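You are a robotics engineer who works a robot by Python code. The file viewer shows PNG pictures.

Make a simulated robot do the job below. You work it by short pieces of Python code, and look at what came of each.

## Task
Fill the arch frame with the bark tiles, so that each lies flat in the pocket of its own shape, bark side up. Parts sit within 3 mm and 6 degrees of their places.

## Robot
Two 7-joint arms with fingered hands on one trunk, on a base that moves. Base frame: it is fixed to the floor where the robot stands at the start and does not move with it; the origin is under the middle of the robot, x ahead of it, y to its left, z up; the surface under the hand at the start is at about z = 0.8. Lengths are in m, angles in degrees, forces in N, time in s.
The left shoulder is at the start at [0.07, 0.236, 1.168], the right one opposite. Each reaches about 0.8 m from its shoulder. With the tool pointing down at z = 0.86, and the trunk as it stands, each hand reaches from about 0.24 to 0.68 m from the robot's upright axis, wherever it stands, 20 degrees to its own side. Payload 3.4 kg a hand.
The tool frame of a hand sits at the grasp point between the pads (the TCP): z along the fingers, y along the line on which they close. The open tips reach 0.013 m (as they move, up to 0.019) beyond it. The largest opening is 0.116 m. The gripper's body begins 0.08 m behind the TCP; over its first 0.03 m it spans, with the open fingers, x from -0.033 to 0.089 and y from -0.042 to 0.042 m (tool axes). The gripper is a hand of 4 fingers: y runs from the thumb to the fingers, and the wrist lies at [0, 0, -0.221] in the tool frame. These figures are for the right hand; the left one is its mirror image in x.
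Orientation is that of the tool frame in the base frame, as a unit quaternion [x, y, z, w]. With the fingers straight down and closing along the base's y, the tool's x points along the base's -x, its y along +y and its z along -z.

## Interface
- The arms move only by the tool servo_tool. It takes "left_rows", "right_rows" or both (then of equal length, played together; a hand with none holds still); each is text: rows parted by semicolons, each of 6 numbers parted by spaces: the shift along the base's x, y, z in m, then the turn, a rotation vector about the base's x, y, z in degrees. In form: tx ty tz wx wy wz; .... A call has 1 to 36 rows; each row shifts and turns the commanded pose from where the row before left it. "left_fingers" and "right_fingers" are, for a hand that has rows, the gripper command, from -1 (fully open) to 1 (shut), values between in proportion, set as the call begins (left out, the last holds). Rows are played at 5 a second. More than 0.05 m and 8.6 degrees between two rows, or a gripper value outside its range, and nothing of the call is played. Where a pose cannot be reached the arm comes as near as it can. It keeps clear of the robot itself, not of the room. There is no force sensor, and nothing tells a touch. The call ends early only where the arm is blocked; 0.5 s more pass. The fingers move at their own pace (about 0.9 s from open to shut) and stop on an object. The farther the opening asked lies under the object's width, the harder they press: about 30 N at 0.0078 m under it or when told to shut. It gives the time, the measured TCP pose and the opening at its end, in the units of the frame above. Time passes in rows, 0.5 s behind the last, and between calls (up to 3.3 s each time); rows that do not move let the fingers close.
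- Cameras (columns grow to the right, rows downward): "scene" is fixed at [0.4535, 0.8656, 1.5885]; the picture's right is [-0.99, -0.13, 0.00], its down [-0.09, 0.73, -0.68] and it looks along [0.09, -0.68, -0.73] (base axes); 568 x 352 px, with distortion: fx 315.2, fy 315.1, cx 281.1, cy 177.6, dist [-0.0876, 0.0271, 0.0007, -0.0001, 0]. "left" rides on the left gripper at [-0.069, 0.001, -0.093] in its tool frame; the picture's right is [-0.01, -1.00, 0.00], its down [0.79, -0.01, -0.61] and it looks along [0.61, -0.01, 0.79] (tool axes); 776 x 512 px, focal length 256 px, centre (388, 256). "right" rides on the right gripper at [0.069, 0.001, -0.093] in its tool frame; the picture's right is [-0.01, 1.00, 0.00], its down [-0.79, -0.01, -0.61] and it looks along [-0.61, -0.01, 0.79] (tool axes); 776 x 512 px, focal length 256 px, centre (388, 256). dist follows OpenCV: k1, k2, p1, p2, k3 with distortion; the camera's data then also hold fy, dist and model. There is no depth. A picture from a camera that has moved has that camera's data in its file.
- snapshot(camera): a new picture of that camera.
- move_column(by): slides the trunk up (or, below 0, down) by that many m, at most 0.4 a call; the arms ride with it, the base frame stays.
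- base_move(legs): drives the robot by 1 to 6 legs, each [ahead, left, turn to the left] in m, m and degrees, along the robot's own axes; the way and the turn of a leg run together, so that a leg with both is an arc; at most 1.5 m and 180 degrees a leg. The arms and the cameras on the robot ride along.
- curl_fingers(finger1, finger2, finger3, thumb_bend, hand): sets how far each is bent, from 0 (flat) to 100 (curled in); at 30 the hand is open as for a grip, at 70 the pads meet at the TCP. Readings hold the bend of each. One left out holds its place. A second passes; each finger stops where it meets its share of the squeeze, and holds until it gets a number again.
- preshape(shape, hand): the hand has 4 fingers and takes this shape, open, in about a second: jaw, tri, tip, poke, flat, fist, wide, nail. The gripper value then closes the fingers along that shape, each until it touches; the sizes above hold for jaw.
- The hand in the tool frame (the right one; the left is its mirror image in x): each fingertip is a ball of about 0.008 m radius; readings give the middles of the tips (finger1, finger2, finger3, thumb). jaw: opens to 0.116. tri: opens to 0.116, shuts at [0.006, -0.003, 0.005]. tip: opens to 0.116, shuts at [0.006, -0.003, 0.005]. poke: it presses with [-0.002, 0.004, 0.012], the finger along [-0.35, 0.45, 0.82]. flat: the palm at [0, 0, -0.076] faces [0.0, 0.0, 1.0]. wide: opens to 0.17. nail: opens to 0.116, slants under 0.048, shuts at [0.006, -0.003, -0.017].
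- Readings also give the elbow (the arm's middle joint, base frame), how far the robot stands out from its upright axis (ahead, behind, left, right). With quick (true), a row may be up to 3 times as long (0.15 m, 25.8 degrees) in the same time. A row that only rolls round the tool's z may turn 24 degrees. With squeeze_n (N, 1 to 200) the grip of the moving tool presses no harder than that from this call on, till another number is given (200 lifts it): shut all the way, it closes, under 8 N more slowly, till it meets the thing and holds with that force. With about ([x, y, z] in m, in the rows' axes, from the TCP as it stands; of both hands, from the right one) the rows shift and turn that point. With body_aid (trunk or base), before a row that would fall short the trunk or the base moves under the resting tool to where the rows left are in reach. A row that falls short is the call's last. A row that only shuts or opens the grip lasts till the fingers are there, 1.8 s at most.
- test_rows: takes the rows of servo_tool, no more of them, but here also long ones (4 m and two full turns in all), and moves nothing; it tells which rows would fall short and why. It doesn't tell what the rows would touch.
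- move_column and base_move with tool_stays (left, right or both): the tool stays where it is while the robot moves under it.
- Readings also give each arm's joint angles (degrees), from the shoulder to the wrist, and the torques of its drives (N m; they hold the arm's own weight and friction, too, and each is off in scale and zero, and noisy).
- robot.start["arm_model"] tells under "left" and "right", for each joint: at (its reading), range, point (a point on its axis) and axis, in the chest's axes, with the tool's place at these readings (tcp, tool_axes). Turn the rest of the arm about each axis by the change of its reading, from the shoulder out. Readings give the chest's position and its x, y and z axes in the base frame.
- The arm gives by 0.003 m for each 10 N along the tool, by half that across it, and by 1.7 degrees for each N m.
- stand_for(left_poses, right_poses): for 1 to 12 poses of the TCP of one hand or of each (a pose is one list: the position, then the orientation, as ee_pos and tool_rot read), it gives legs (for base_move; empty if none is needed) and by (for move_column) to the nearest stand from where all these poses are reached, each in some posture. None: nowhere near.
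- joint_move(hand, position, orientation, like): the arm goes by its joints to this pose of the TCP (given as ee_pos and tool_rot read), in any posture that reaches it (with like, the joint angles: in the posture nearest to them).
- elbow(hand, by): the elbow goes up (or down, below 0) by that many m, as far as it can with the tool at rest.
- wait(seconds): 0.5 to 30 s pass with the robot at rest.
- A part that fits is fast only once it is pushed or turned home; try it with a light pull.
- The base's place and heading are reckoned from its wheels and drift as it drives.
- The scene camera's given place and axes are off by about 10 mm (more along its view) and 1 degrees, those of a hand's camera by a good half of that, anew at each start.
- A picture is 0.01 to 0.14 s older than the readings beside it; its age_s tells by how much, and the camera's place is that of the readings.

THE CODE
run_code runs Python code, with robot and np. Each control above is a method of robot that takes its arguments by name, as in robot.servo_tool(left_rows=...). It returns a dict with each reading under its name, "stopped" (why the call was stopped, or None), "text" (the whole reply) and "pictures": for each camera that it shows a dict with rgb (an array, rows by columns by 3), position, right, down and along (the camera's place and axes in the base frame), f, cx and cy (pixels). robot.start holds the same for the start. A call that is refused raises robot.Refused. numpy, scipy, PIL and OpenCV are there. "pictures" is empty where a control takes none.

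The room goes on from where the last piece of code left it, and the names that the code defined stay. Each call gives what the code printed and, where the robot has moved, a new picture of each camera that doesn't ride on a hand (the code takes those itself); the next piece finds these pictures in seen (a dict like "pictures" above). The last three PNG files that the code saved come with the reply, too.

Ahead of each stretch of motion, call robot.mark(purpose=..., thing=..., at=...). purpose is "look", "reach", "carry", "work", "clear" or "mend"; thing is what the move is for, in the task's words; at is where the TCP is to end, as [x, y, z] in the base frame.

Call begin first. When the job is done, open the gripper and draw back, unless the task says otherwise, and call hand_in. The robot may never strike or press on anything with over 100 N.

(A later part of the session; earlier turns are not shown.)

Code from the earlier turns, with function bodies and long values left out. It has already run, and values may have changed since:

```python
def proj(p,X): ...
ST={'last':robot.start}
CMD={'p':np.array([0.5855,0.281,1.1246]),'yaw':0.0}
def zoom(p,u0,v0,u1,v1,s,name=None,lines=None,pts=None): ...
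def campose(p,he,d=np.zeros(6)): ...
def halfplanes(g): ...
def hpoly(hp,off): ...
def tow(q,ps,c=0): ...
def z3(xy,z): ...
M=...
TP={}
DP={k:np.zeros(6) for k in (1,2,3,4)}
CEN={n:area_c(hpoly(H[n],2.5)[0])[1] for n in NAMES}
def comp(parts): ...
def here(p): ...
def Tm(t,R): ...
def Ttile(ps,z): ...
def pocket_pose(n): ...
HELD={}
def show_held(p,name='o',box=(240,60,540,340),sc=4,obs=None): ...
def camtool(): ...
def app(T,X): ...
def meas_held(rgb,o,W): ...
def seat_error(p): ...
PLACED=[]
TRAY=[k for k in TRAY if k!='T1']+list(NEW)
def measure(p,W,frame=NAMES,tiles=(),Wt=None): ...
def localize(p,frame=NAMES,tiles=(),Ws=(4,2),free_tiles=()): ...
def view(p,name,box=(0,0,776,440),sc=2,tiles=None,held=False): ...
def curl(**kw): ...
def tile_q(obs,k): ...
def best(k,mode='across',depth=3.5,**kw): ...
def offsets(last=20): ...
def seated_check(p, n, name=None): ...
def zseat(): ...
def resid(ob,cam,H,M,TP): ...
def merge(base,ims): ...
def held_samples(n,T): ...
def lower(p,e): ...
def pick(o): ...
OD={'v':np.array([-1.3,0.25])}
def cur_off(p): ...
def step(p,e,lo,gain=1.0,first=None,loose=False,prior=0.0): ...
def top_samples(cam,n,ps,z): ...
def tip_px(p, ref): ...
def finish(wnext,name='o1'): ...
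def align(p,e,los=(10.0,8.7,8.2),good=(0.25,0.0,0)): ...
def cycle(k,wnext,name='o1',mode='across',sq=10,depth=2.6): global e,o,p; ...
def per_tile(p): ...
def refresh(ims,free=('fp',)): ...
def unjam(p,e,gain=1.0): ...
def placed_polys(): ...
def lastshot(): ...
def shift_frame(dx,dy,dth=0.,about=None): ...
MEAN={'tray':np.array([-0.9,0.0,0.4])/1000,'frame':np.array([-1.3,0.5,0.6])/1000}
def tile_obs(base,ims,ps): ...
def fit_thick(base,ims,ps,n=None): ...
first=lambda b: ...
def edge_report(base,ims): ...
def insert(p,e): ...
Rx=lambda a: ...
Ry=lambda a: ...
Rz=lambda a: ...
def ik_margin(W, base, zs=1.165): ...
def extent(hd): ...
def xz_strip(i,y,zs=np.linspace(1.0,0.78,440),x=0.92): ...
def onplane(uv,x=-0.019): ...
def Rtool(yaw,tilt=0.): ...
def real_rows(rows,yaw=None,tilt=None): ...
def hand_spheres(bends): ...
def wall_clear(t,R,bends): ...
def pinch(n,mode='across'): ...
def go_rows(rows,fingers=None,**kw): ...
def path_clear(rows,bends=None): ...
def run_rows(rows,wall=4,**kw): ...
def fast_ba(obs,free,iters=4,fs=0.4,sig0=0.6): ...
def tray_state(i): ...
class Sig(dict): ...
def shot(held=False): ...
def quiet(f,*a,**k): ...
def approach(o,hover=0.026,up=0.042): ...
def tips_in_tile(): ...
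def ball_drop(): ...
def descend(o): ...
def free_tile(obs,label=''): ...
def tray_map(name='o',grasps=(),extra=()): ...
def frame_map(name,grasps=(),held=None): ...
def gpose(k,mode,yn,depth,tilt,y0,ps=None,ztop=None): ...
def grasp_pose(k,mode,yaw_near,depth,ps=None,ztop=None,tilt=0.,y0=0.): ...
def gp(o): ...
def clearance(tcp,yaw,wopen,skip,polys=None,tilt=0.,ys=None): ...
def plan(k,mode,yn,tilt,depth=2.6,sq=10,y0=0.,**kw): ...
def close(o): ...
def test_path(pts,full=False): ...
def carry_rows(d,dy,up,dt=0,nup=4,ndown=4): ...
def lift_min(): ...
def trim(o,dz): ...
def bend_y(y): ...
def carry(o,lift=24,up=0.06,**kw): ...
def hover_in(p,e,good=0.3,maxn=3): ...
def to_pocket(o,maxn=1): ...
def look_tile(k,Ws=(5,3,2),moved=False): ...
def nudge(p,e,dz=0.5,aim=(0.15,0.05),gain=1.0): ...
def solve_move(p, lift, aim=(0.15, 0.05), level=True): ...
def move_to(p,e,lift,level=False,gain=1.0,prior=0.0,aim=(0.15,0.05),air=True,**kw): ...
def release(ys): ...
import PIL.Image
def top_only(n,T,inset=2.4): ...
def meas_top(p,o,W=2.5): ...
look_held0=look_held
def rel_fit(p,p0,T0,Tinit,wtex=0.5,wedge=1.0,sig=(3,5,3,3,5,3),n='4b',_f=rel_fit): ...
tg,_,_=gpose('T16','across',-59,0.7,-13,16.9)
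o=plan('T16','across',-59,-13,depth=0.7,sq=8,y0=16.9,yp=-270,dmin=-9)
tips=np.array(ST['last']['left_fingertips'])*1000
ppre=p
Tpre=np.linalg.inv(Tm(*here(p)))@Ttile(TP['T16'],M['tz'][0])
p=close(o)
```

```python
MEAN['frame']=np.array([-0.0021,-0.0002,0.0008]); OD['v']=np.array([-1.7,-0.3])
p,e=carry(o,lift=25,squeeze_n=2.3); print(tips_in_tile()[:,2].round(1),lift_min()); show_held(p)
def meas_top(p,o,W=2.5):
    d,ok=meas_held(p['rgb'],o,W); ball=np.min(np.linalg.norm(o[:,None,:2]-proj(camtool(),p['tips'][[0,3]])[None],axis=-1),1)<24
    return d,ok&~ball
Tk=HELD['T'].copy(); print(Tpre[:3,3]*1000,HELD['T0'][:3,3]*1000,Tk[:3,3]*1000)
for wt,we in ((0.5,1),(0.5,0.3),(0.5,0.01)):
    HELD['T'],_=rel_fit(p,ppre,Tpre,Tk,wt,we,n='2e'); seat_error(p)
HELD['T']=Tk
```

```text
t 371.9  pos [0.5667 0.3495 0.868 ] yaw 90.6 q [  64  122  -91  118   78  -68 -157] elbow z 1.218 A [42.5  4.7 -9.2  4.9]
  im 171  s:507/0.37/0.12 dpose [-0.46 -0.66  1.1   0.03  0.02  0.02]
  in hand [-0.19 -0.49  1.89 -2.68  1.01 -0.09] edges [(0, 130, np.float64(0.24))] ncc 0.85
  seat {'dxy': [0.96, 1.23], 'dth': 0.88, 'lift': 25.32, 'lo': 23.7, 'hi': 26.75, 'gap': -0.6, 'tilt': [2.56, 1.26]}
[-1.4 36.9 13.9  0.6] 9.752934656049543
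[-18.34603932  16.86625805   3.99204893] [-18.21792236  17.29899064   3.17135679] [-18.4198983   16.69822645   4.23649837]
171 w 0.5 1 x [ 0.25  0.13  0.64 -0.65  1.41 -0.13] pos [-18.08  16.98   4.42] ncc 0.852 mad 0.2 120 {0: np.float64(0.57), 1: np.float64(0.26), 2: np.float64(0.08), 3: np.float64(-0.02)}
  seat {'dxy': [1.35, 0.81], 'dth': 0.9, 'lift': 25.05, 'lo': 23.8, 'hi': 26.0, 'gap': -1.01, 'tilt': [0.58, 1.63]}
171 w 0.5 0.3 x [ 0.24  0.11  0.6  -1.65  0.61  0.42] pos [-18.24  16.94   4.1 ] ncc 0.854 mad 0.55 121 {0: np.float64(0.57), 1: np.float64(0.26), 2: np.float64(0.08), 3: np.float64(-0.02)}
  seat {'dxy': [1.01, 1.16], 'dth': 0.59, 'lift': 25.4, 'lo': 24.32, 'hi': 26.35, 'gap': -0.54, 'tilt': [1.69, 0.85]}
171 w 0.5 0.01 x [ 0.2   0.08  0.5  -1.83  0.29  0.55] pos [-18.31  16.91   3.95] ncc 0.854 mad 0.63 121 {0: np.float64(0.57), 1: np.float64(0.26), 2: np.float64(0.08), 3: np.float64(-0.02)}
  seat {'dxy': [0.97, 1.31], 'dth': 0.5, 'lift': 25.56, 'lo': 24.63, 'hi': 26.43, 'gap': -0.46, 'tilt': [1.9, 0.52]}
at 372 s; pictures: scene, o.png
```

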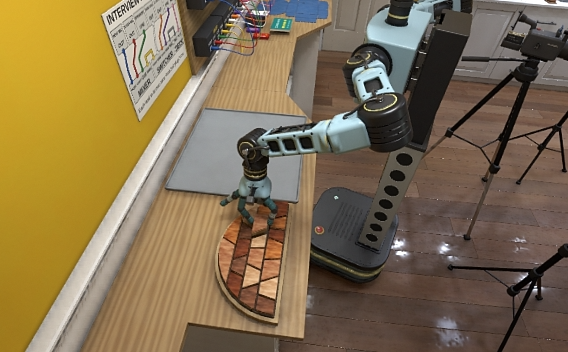

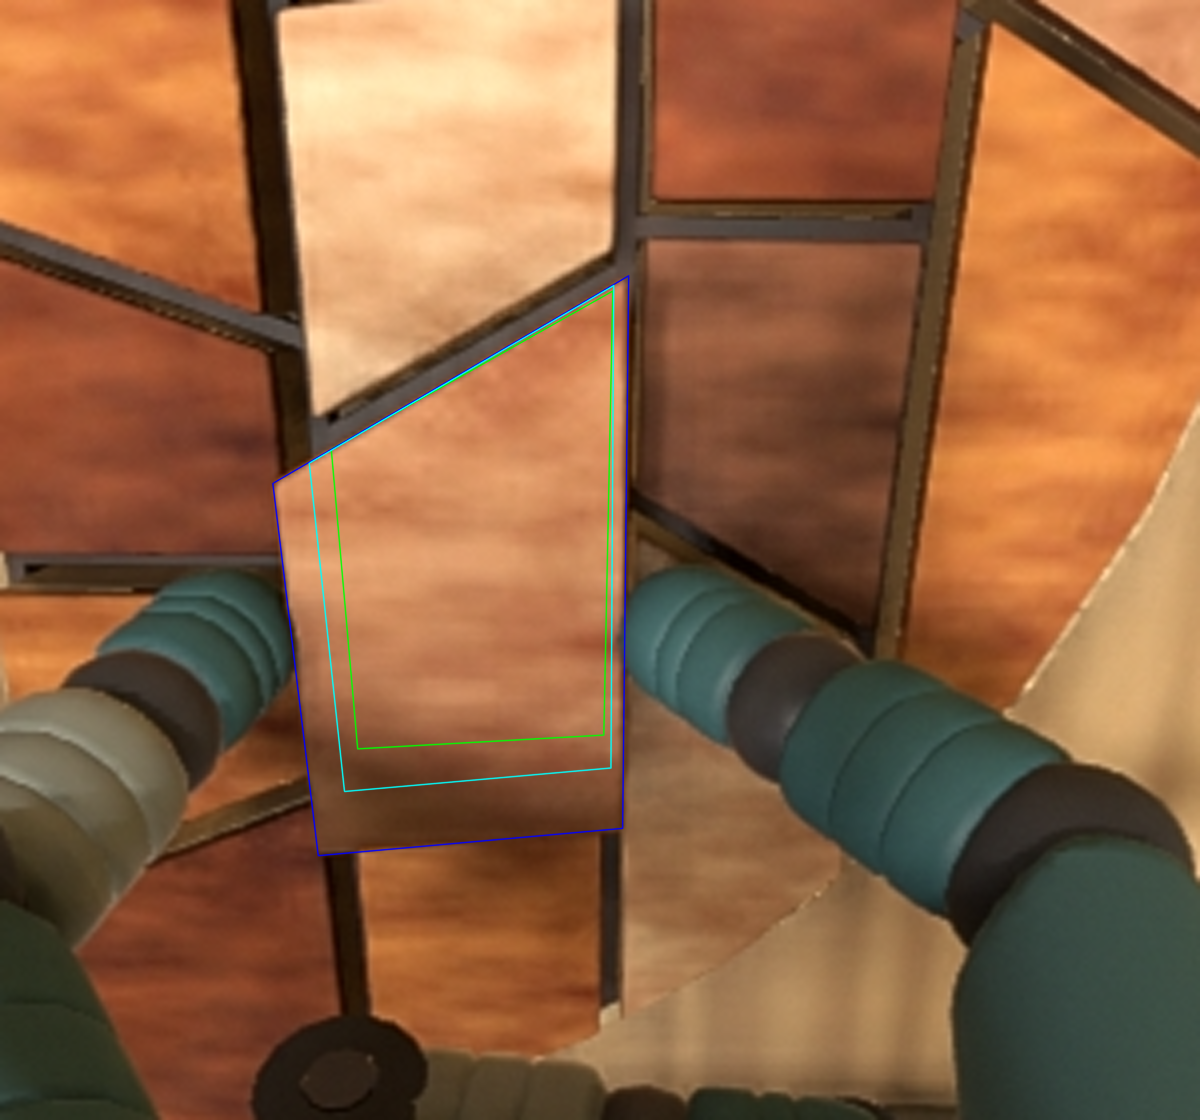

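```python
refresh([164,165,166,167,171,124,125,127])
Tc,_=rel_fit(p,ppre,Tpre,Tk,0.5,0.5,n='2e'); HELD['T']=Tc.copy(); e=seat_error(p); REF=dict(p=p,T=Tc.copy()); print(DP[171].round(2),tips_in_tile()[:,2].round(1))
def wall_lines(p):
    cam=campose(p,M['he'],DP[p['id']]); H=halfplanes(M['g'])
    return [(proj(cam,z3(tow(hpoly(H[n],M['fz'][2])[0],M['fp']),M['fz'][0])),(0,255,0)) for n in ('2d','3c','3d','1e','1d','2f','3e','1f','2e')]
zoom(p,240,40,520,320,4.2,'o',wall_lines(p),[(ob['uv'],(255,0,255)) for ob in p['obs']]);
for ob in p['obs']: print(ob['kind'],ob['n'],[(int(l),int(t),int(((ob['lab']==l)&(ob['top']==t)).sum()),round(float(np.median(ob['r'][(ob['lab']==l)&(ob['top']==t)])),2)) for l,t in sorted(set(zip(ob['lab'],ob['top'])))])
```

```text
f:833/0.21/0.00 o:452/0.16/0.00 s:3964/0.20/0.03 fp [480.45 434.89   0.09] {'3a': [0.11, -1.32, 0.2], '1a': [-0.4, 0.16, -0.1], '1b': [-0.66, -0.49, 0.19], '1c': [-0.47, 0.09, 0.13], '3e': [-0.51, -0.08, 0.03], '1e': [-0.37, 0.36, -0.2], '1g': [-0.38, -1.01, 0.32], '2f': [0.35, 0.6, -0.14], '3c': [-0.23, -0.54, 0.9], '3d': [-0.48, 0.3, -0.06], '1d': [-0.3, 0.06, -0.45], '3b': [-0.53, -2.95, -0.3], '2d': [0.07, 0.37, -0.07], '1f': [-0.58, -0.76, 0.12], '2c': [-0.33, -0.57, -0.12], '2b': [-0.13, -0.7, 2.85], '2a': [0.64, -0.58, -4.71], '4a': [-0.43, -1.25, 0.75], '4b': [-0.57, -0.21, 0.34]}
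171 w 0.5 0.5 x [ 0.28  0.14  0.69 -1.31  0.99  0.19] pos [-18.15  16.98   4.28] ncc 0.853 mad 0.34 121 {0: np.float64(0.57), 1: np.float64(0.26), 2: np.float64(0.08), 3: np.float64(-0.02)}
  seat {'dxy': [1.06, 0.94], 'dth': 0.72, 'lift': 25.32, 'lo': 24.08, 'hi': 26.34, 'gap': -0.65, 'tilt': [1.38, 1.23]}
[-0.23 -0.52  1.19  0.03  0.1   0.05] [-0.8 36.3 11.6  0.1]
s 3e [(7, 0, 4, 0.49), (8, 0, 7, 0.38)]
s 1e [(0, 0, 22, -0.18), (3, 0, 14, -0.26)]
s 1g [(2, 1, 7, 0.03), (4, 0, 4, 0.53)]
s 2f [(0, 0, 13, -0.01), (1, 0, 12, 0.02), (5, 0, 1, 0.07), (6, 0, 5, -0.34)]
s 3c [(1, 0, 33, -0.54)]
s 3d [(1, 0, 26, -0.19), (2, 0, 18, -0.64), (3, 0, 12, -0.09)]
s 1d [(0, 0, 29, 0.04), (3, 0, 26, -0.04)]
s 2d [(0, 0, 27, 0.02), (1, 0, 18, 0.41), (2, 0, 23, 0.0)]
s 1f [(0, 0, 3, -0.3), (2, 1, 5, 0.24), (3, 0, 8, -0.01)]
s 2c [(0, 0, 15, 0.15), (1, 0, 11, 0.36), (3, 1, 7, -0.1)]
s 4a [(0, 1, 22, 0.08), (3, 1, 21, -0.53), (12, 0, 9, -0.03), (13, 0, 10, 0.99)]
s 4b [(0, 1, 37, 0.09), (2, 0, 14, 1.86), (10, 0, 14, 0.07), (11, 0, 17, 0.2), (12, 0, 2, 0.29)]
at 372 s; pictures: o.png
```

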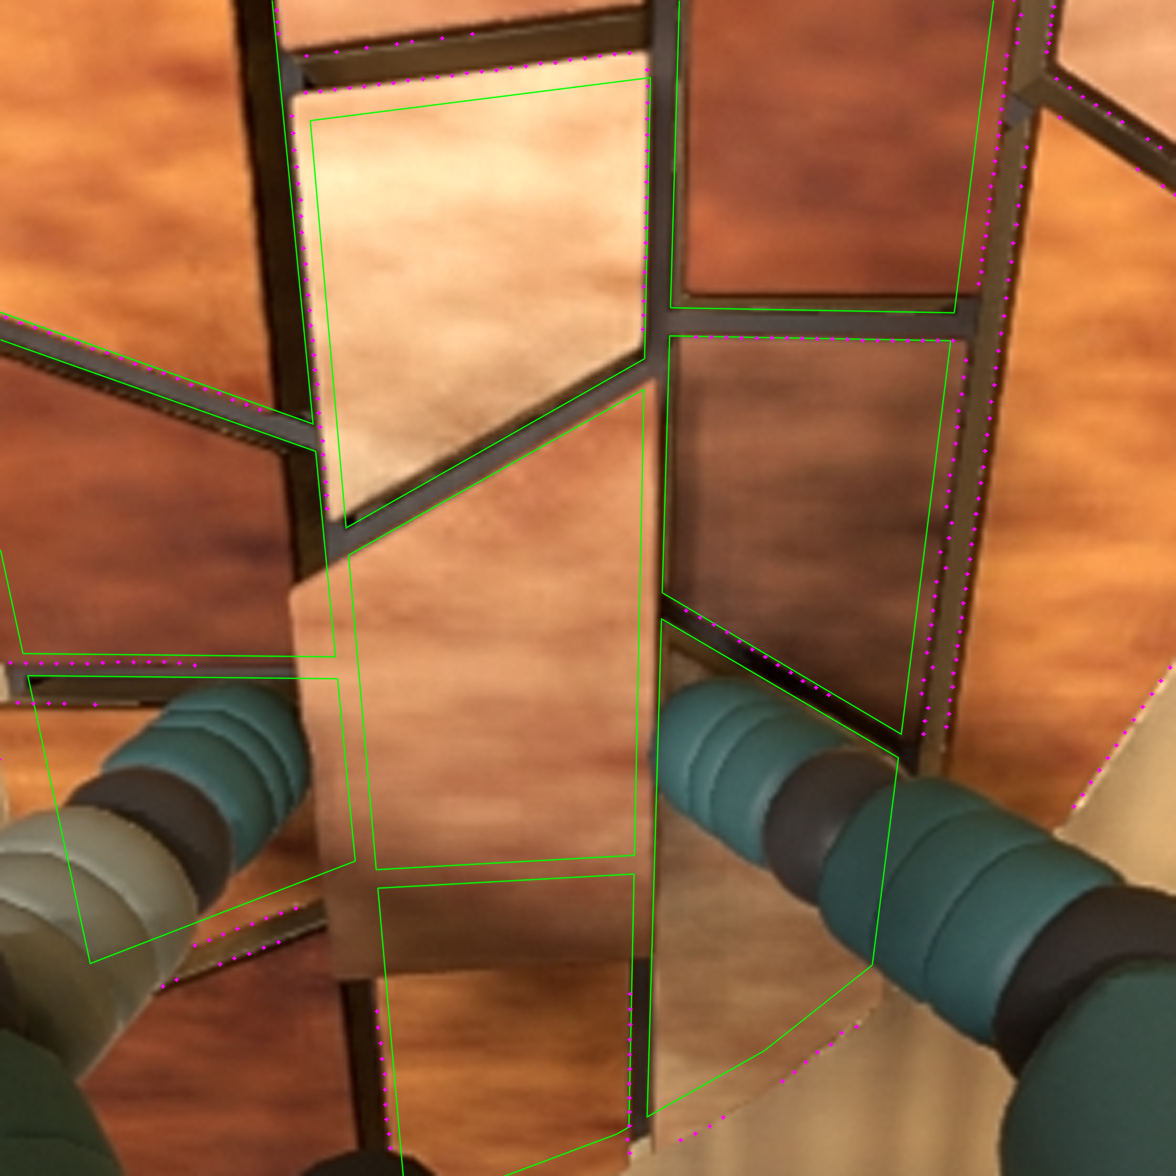

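```python
for n in ('3b','2a','2b','3a','4a'): TP['S'+n]=pocket_pose(n)+{'3b':[-0.55,-0.85,-0.2],'2a':[-0.68,0.55,0.25],'2b':[-0.4,0.1,0.6],'3a':[-0.27,-0.6,0],'4a':[-0.35,-0.6,0.7]}[n]
def look_held(Ws=(4,2),loose=False):
    p=shot(True); localize(p,Ws=Ws); T,x=rel_fit(p,REF['p'],REF['T'],HELD['T'],0.5,0.8,sig=(0.5,2,0.25,0.7,0.7,1),n=HELD['n']); HELD['T']=T; HELD['x']=x
    e=seat_error(p); p['e']=e; return p,e
p,e=move_to(p,e,10.4,prior=0.5,aim=(-0.15,0.0)); show_held(p)
```

```text
t 373.1  pos [0.5644 0.3476 0.8536] yaw 89.8 q [  64  121  -93  118   76  -65 -157] elbow z 1.2167 A [42.5  4.7 -8.8  3.5]
  im 172  s:535/0.40/0.08 dpose [ 0.47 -0.12  0.84  0.04  0.04  0.05]
172 w 0.5 0.8 x [ 0.   -0.27 -0.55  0.46 -0.06  0.15] pos [-18.19  16.72   3.87] ncc 0.964 mad 0.17 120 {0: np.float64(0.35), 1: np.float64(0.33), 2: np.float64(-0.39), 3: np.float64(0.14)}
  seat {'dxy': [0.08, 0.15], 'dth': -0.38, 'lift': 10.92, 'lo': 9.96, 'hi': 11.71, 'gap': 0.39, 'tilt': [0.95, 1.01]}
  asked [-0.88 -0.4 ] -14.92 [-0.   -0.72] got [ -1.66  -1.07 -14.83] off [-1.36  0.55  2.55] tq [-0.58, 4.64, 4.81, -0.47]
at 373 s; pictures: scene, o.png
```

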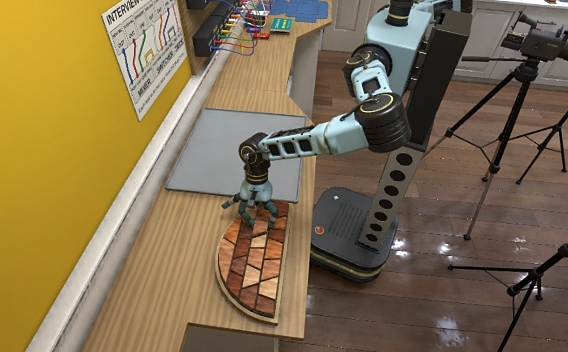

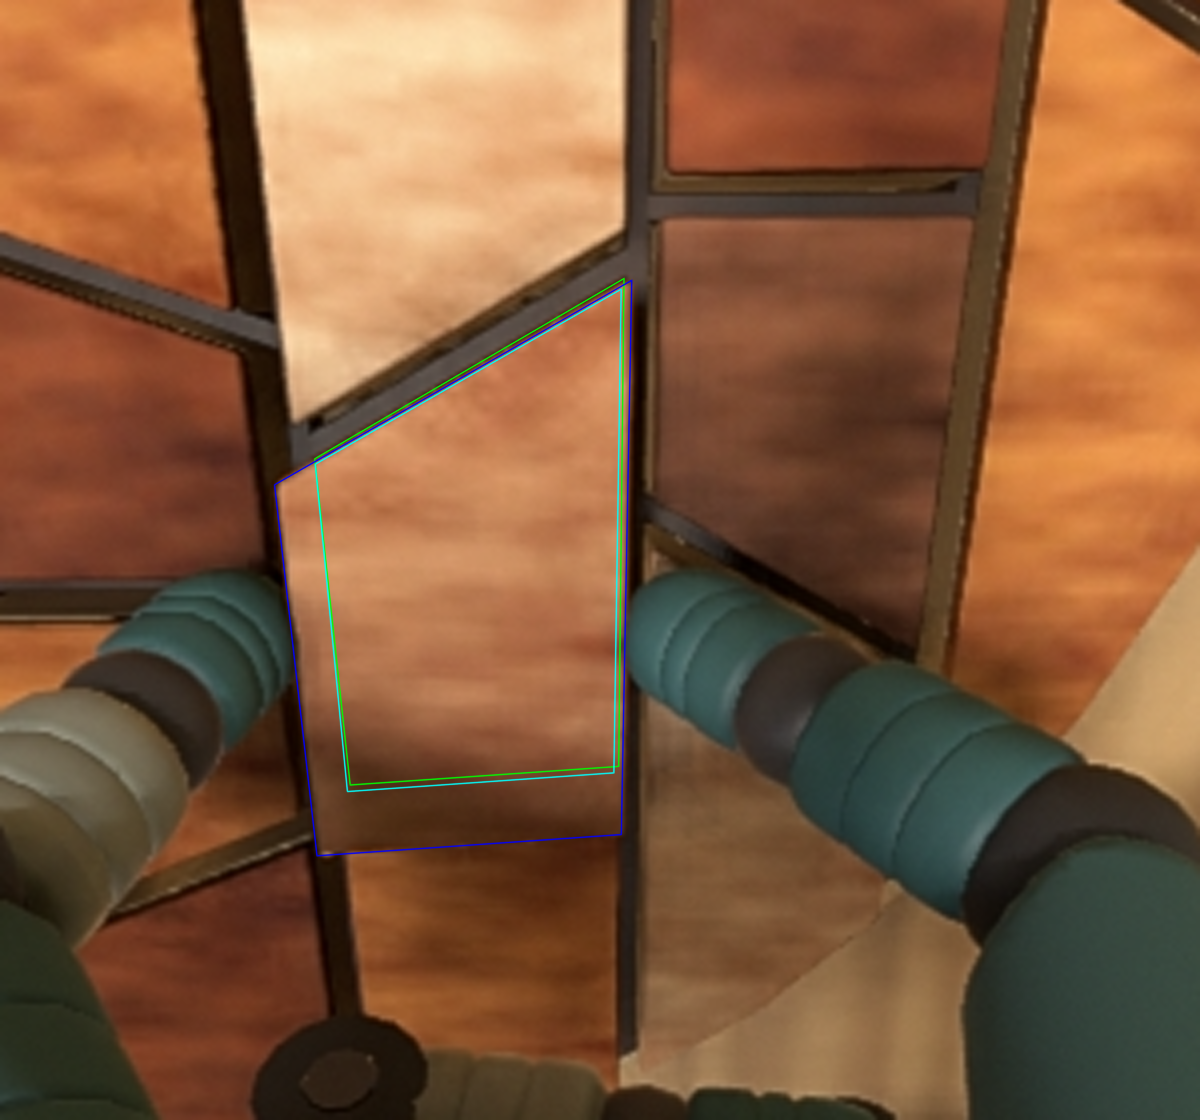

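```python
p=release((50,None)); x=seated_check(p,'2e'); view(p,'o',box=(240,40,540,340),sc=3.8,tiles=[])
```

```text
t 374.4  pos [0.5644 0.3473 0.8535] yaw 89.8 q [  64  121  -93  118   76  -65 -157] elbow z 1.2189 A [48.4  4.9 -8.8  3.5]
  im 173  s:645/0.33/0.10 dpose [ 0.45 -0.15  0.88 -0.02  0.04  0.01]
  seated 2e off [ 0.21 -0.57  0.13] n 91 mad 0.24 out 0.0
  free fit 2e dz -0.23 tilt [1.  0.9] mad 0.15
at 374 s; pictures: scene, o.png
```

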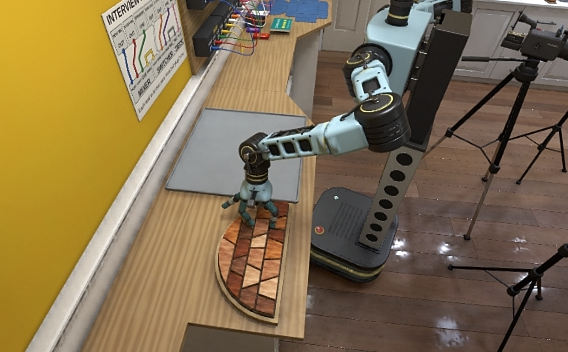

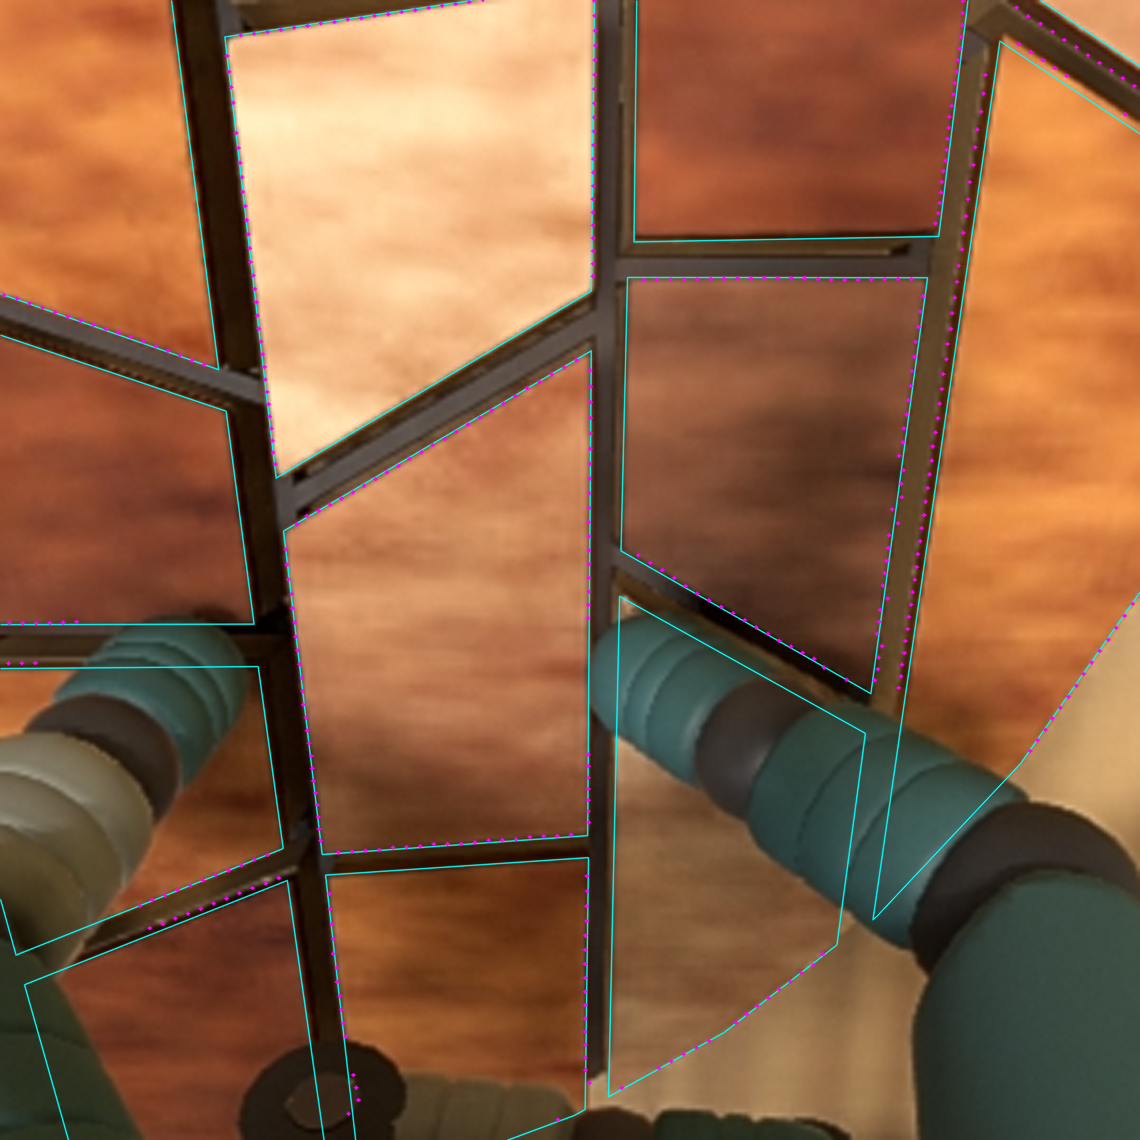

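```python
end=np.array([0.50,0.434,1.03]); robot.mark(purpose='clear',thing='arch frame',at=list(map(float,end)))
run_rows(comp([(0,2,[0,0,0.03,0,0,0])]))
d=end-CMD['p']; dy=-180-CMD['yaw']; dt=20-CMD['tilt']
rows=comp([(0,10,[0,0,d[2],0,0,0]),(1,15,[d[0],d[1],0,0,dt,dy])])
run_rows(rows,left_fingers=-1,squeeze_n=200)
p=shot(); print(ST['last']['left_bend'],ST['last']['left_grip_width'])
PIL.Image.fromarray(p['rgb'][0:260,130:650]).resize((1560,780),PIL.Image.LANCZOS).save('o.png')
```

```text
t 375.3  pos [0.5644 0.3465 0.883 ] yaw 89.6 q [  64  124  -89  120   79  -69 -159] elbow z 1.2274 A [49.6  5.1 -9.4  5.7]
 t 379.1  pos [0.4988 0.4356 1.0303] yaw 180.0 q [ 113  147  -77  110   87 -101 -109] elbow z 1.0909 A [ 66.    4.3 -65.7   3.4]
[30.0, 30.0, 30.0, 31.0] 0.1147
at 379 s; pictures: scene, o.png
```

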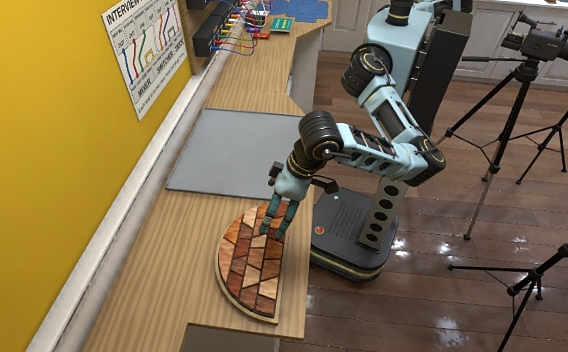

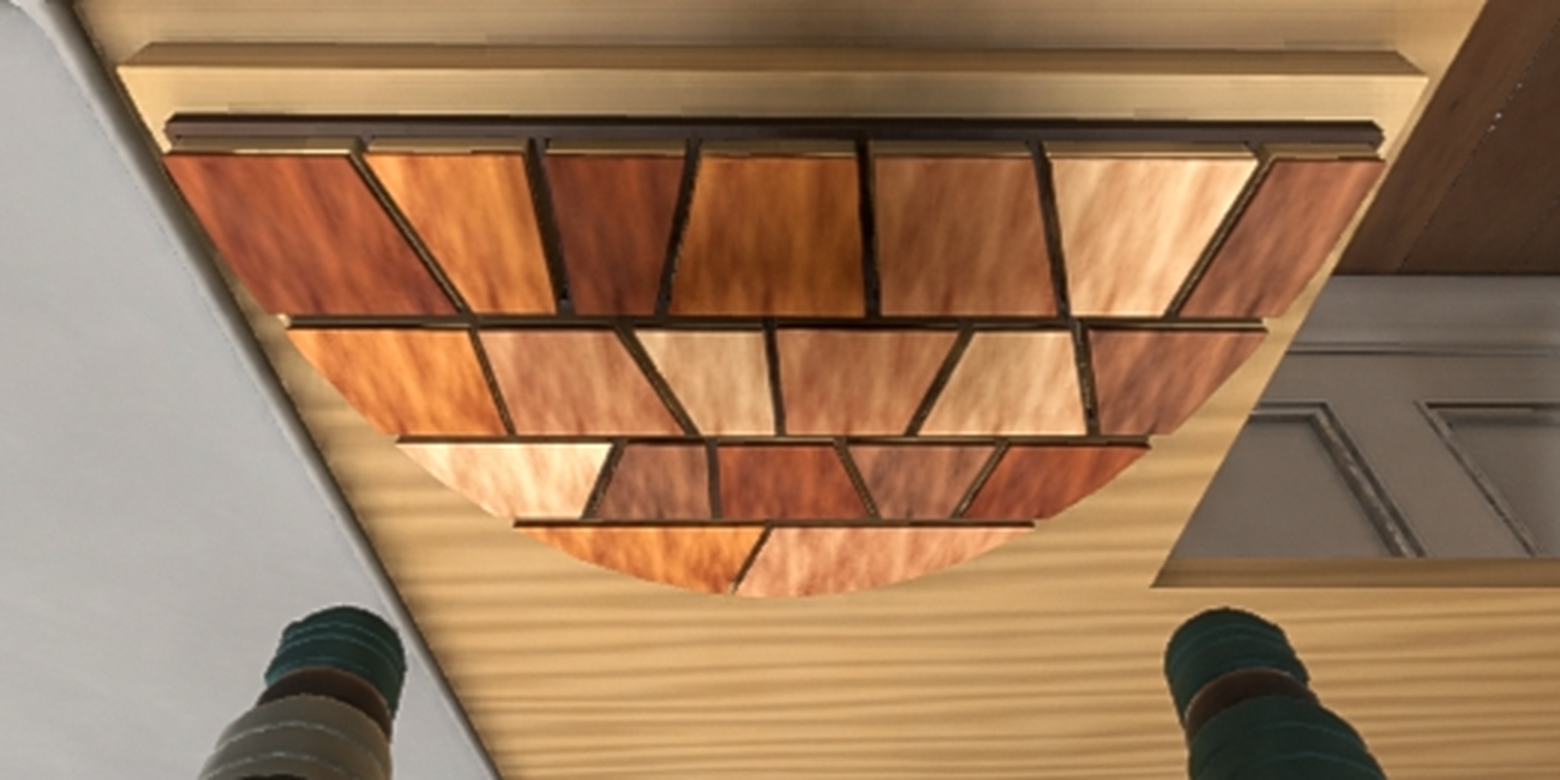

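```python
for n in PLACED: TP['S'+n]=pocket_pose(n)
obs=localize(p,Ws=(5,3,2)); obs=measure(p,3.0); cam=campose(p,M['he'],DP[p['id']]); H=halfplanes(M['g'])
for ob in obs:
    if ob['kind']!='s': continue
    r=resid(ob,cam,H,M,TP); out=[]
    for l,t in sorted(set(zip(ob['lab'],ob['top']))):
        s=(ob['lab']==l)&(ob['top']==t)
        if s.sum()>=4 and not t: out.append(round(float(np.median(r[s]/ob['sc'][s])),1))
    print(ob['n'],'edge offsets mm',out)
ln=[(proj(cam,z3(tow(hpoly(H[n],2.3)[0],pocket_pose(n),CEN[n]),zseat())),(0,255,255)) for n in PLACED]
zoom(p,170,25,610,215,3.5,'o',ln,[]); print(len(PLACED),TRAY)
q=robot.snapshot(camera='scene')['pictures']['scene']['rgb']; PIL.Image.fromarray(q[90:345,140:350]).resize((840,1020),PIL.Image.LANCZOS).save('o2.png')
PIL.Image.fromarray(robot.start['pictures']['scene']['rgb'][90:345,140:350]).resize((840,1020),PIL.Image.LANCZOS).save('o3.png')
```

```text
im 174  o:135/0.44/0.00 s:535/0.52/0.09 dpose [ 0.97  0.    0.23  0.08  0.06 -0.13]
3a edge offsets mm [0.7, -0.5]
1a edge offsets mm [-0.2, 0.4, 0.4]
1b edge offsets mm [-0.4, -0.2]
1c edge offsets mm [-0.5, 0.2]
3e edge offsets mm [0.2, 0.0]
1e edge offsets mm [-0.3, 0.5, -0.5]
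1g edge offsets mm [-0.2, 0.5, 0.4]
2f edge offsets mm [0.4, -0.6]
3c edge offsets mm [0.1, 0.1]
3d edge offsets mm [0.6]
1d edge offsets mm [-0.2, -0.1]
3b edge offsets mm [0.5, -1.3, 0.6]
2d edge offsets mm [0.0, -0.2]
1f edge offsets mm [-0.6, 0.4]
2c edge offsets mm [-0.2, -0.3, 0.4]
2b edge offsets mm [-0.2, 0.2]
2a edge offsets mm [-0.4, 0.5]
4a edge offsets mm [0.2]
4b edge offsets mm [0.4, -0.0, -0.4, -0.5]
2e edge offsets mm [0.2, 0.5]
20 []
at 379 s; pictures: o.png, o2.png, o3.png
```

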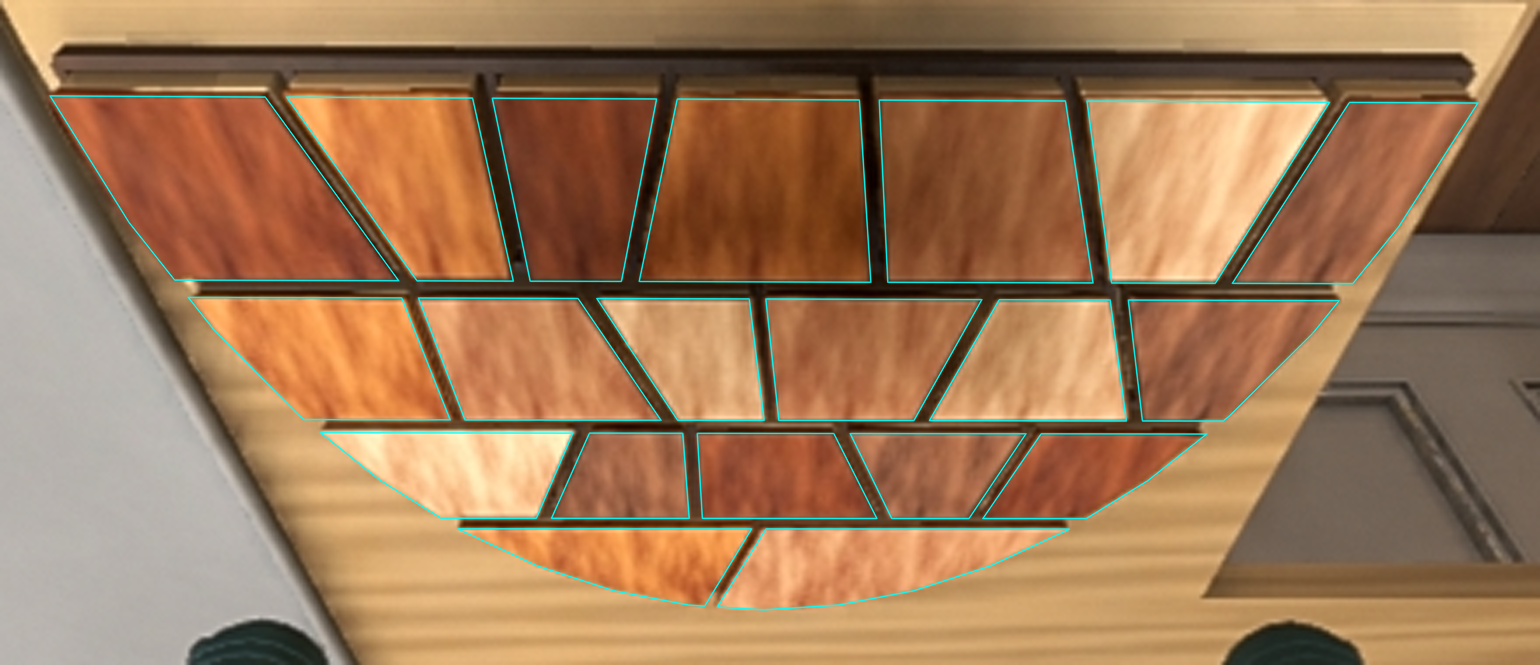

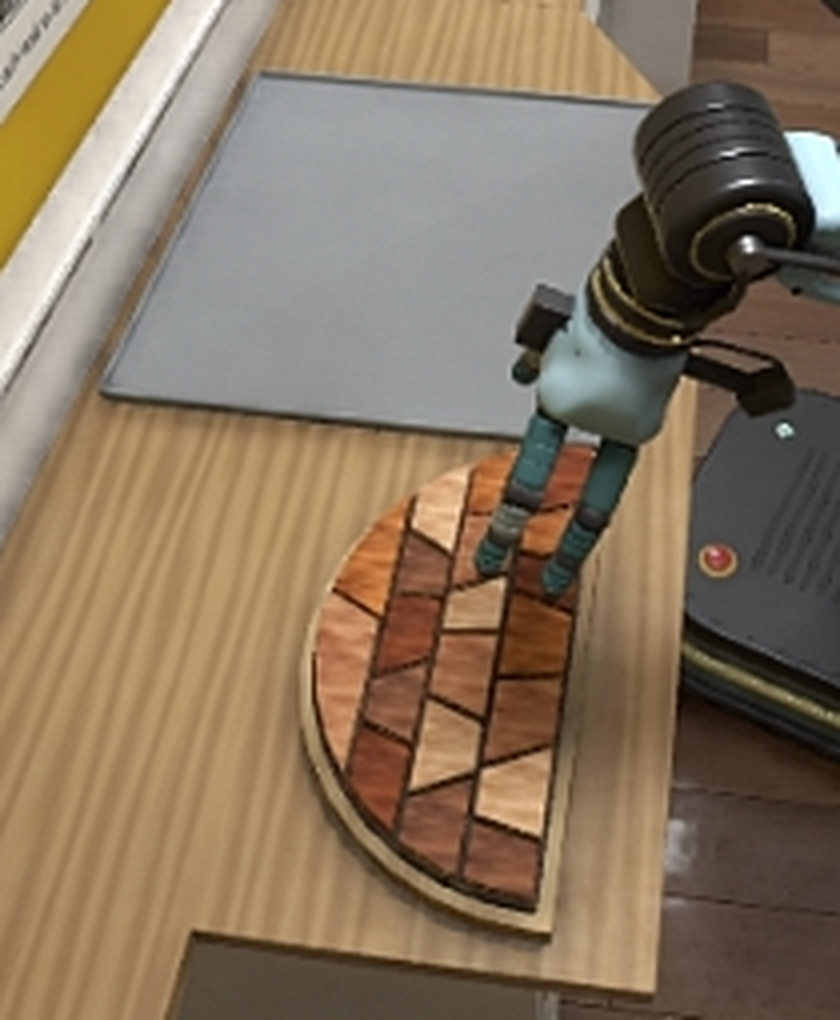

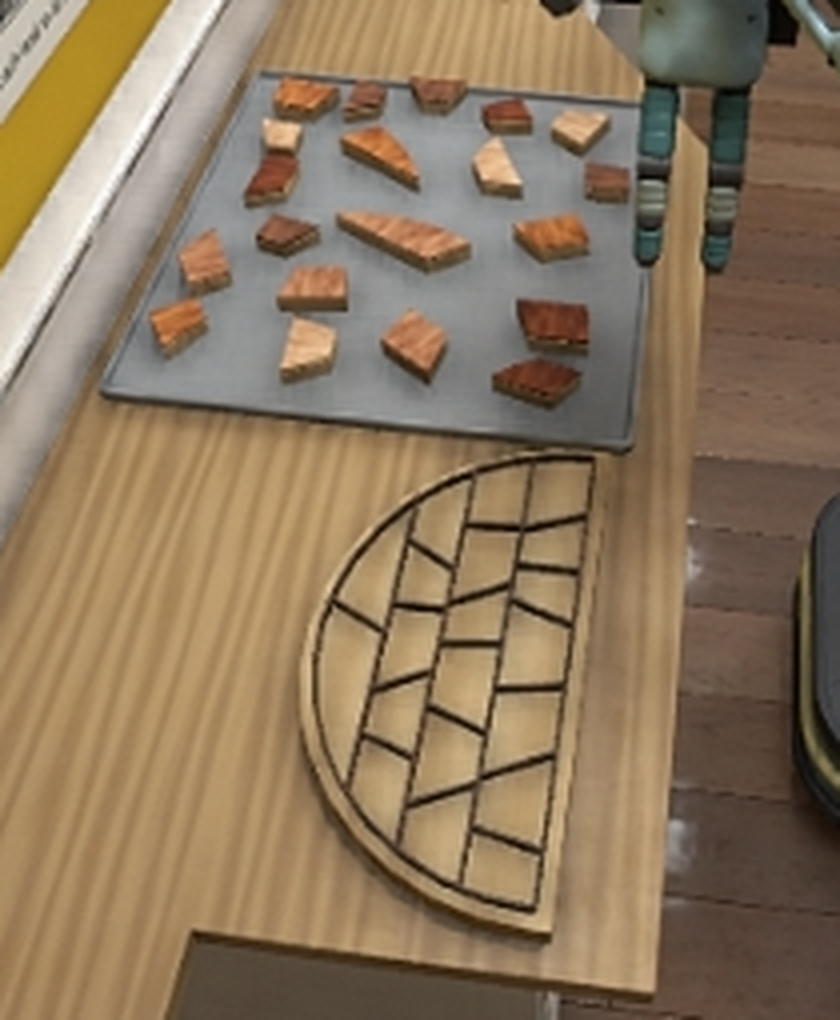

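Request:
hand_in()

```text
Handed in.
```

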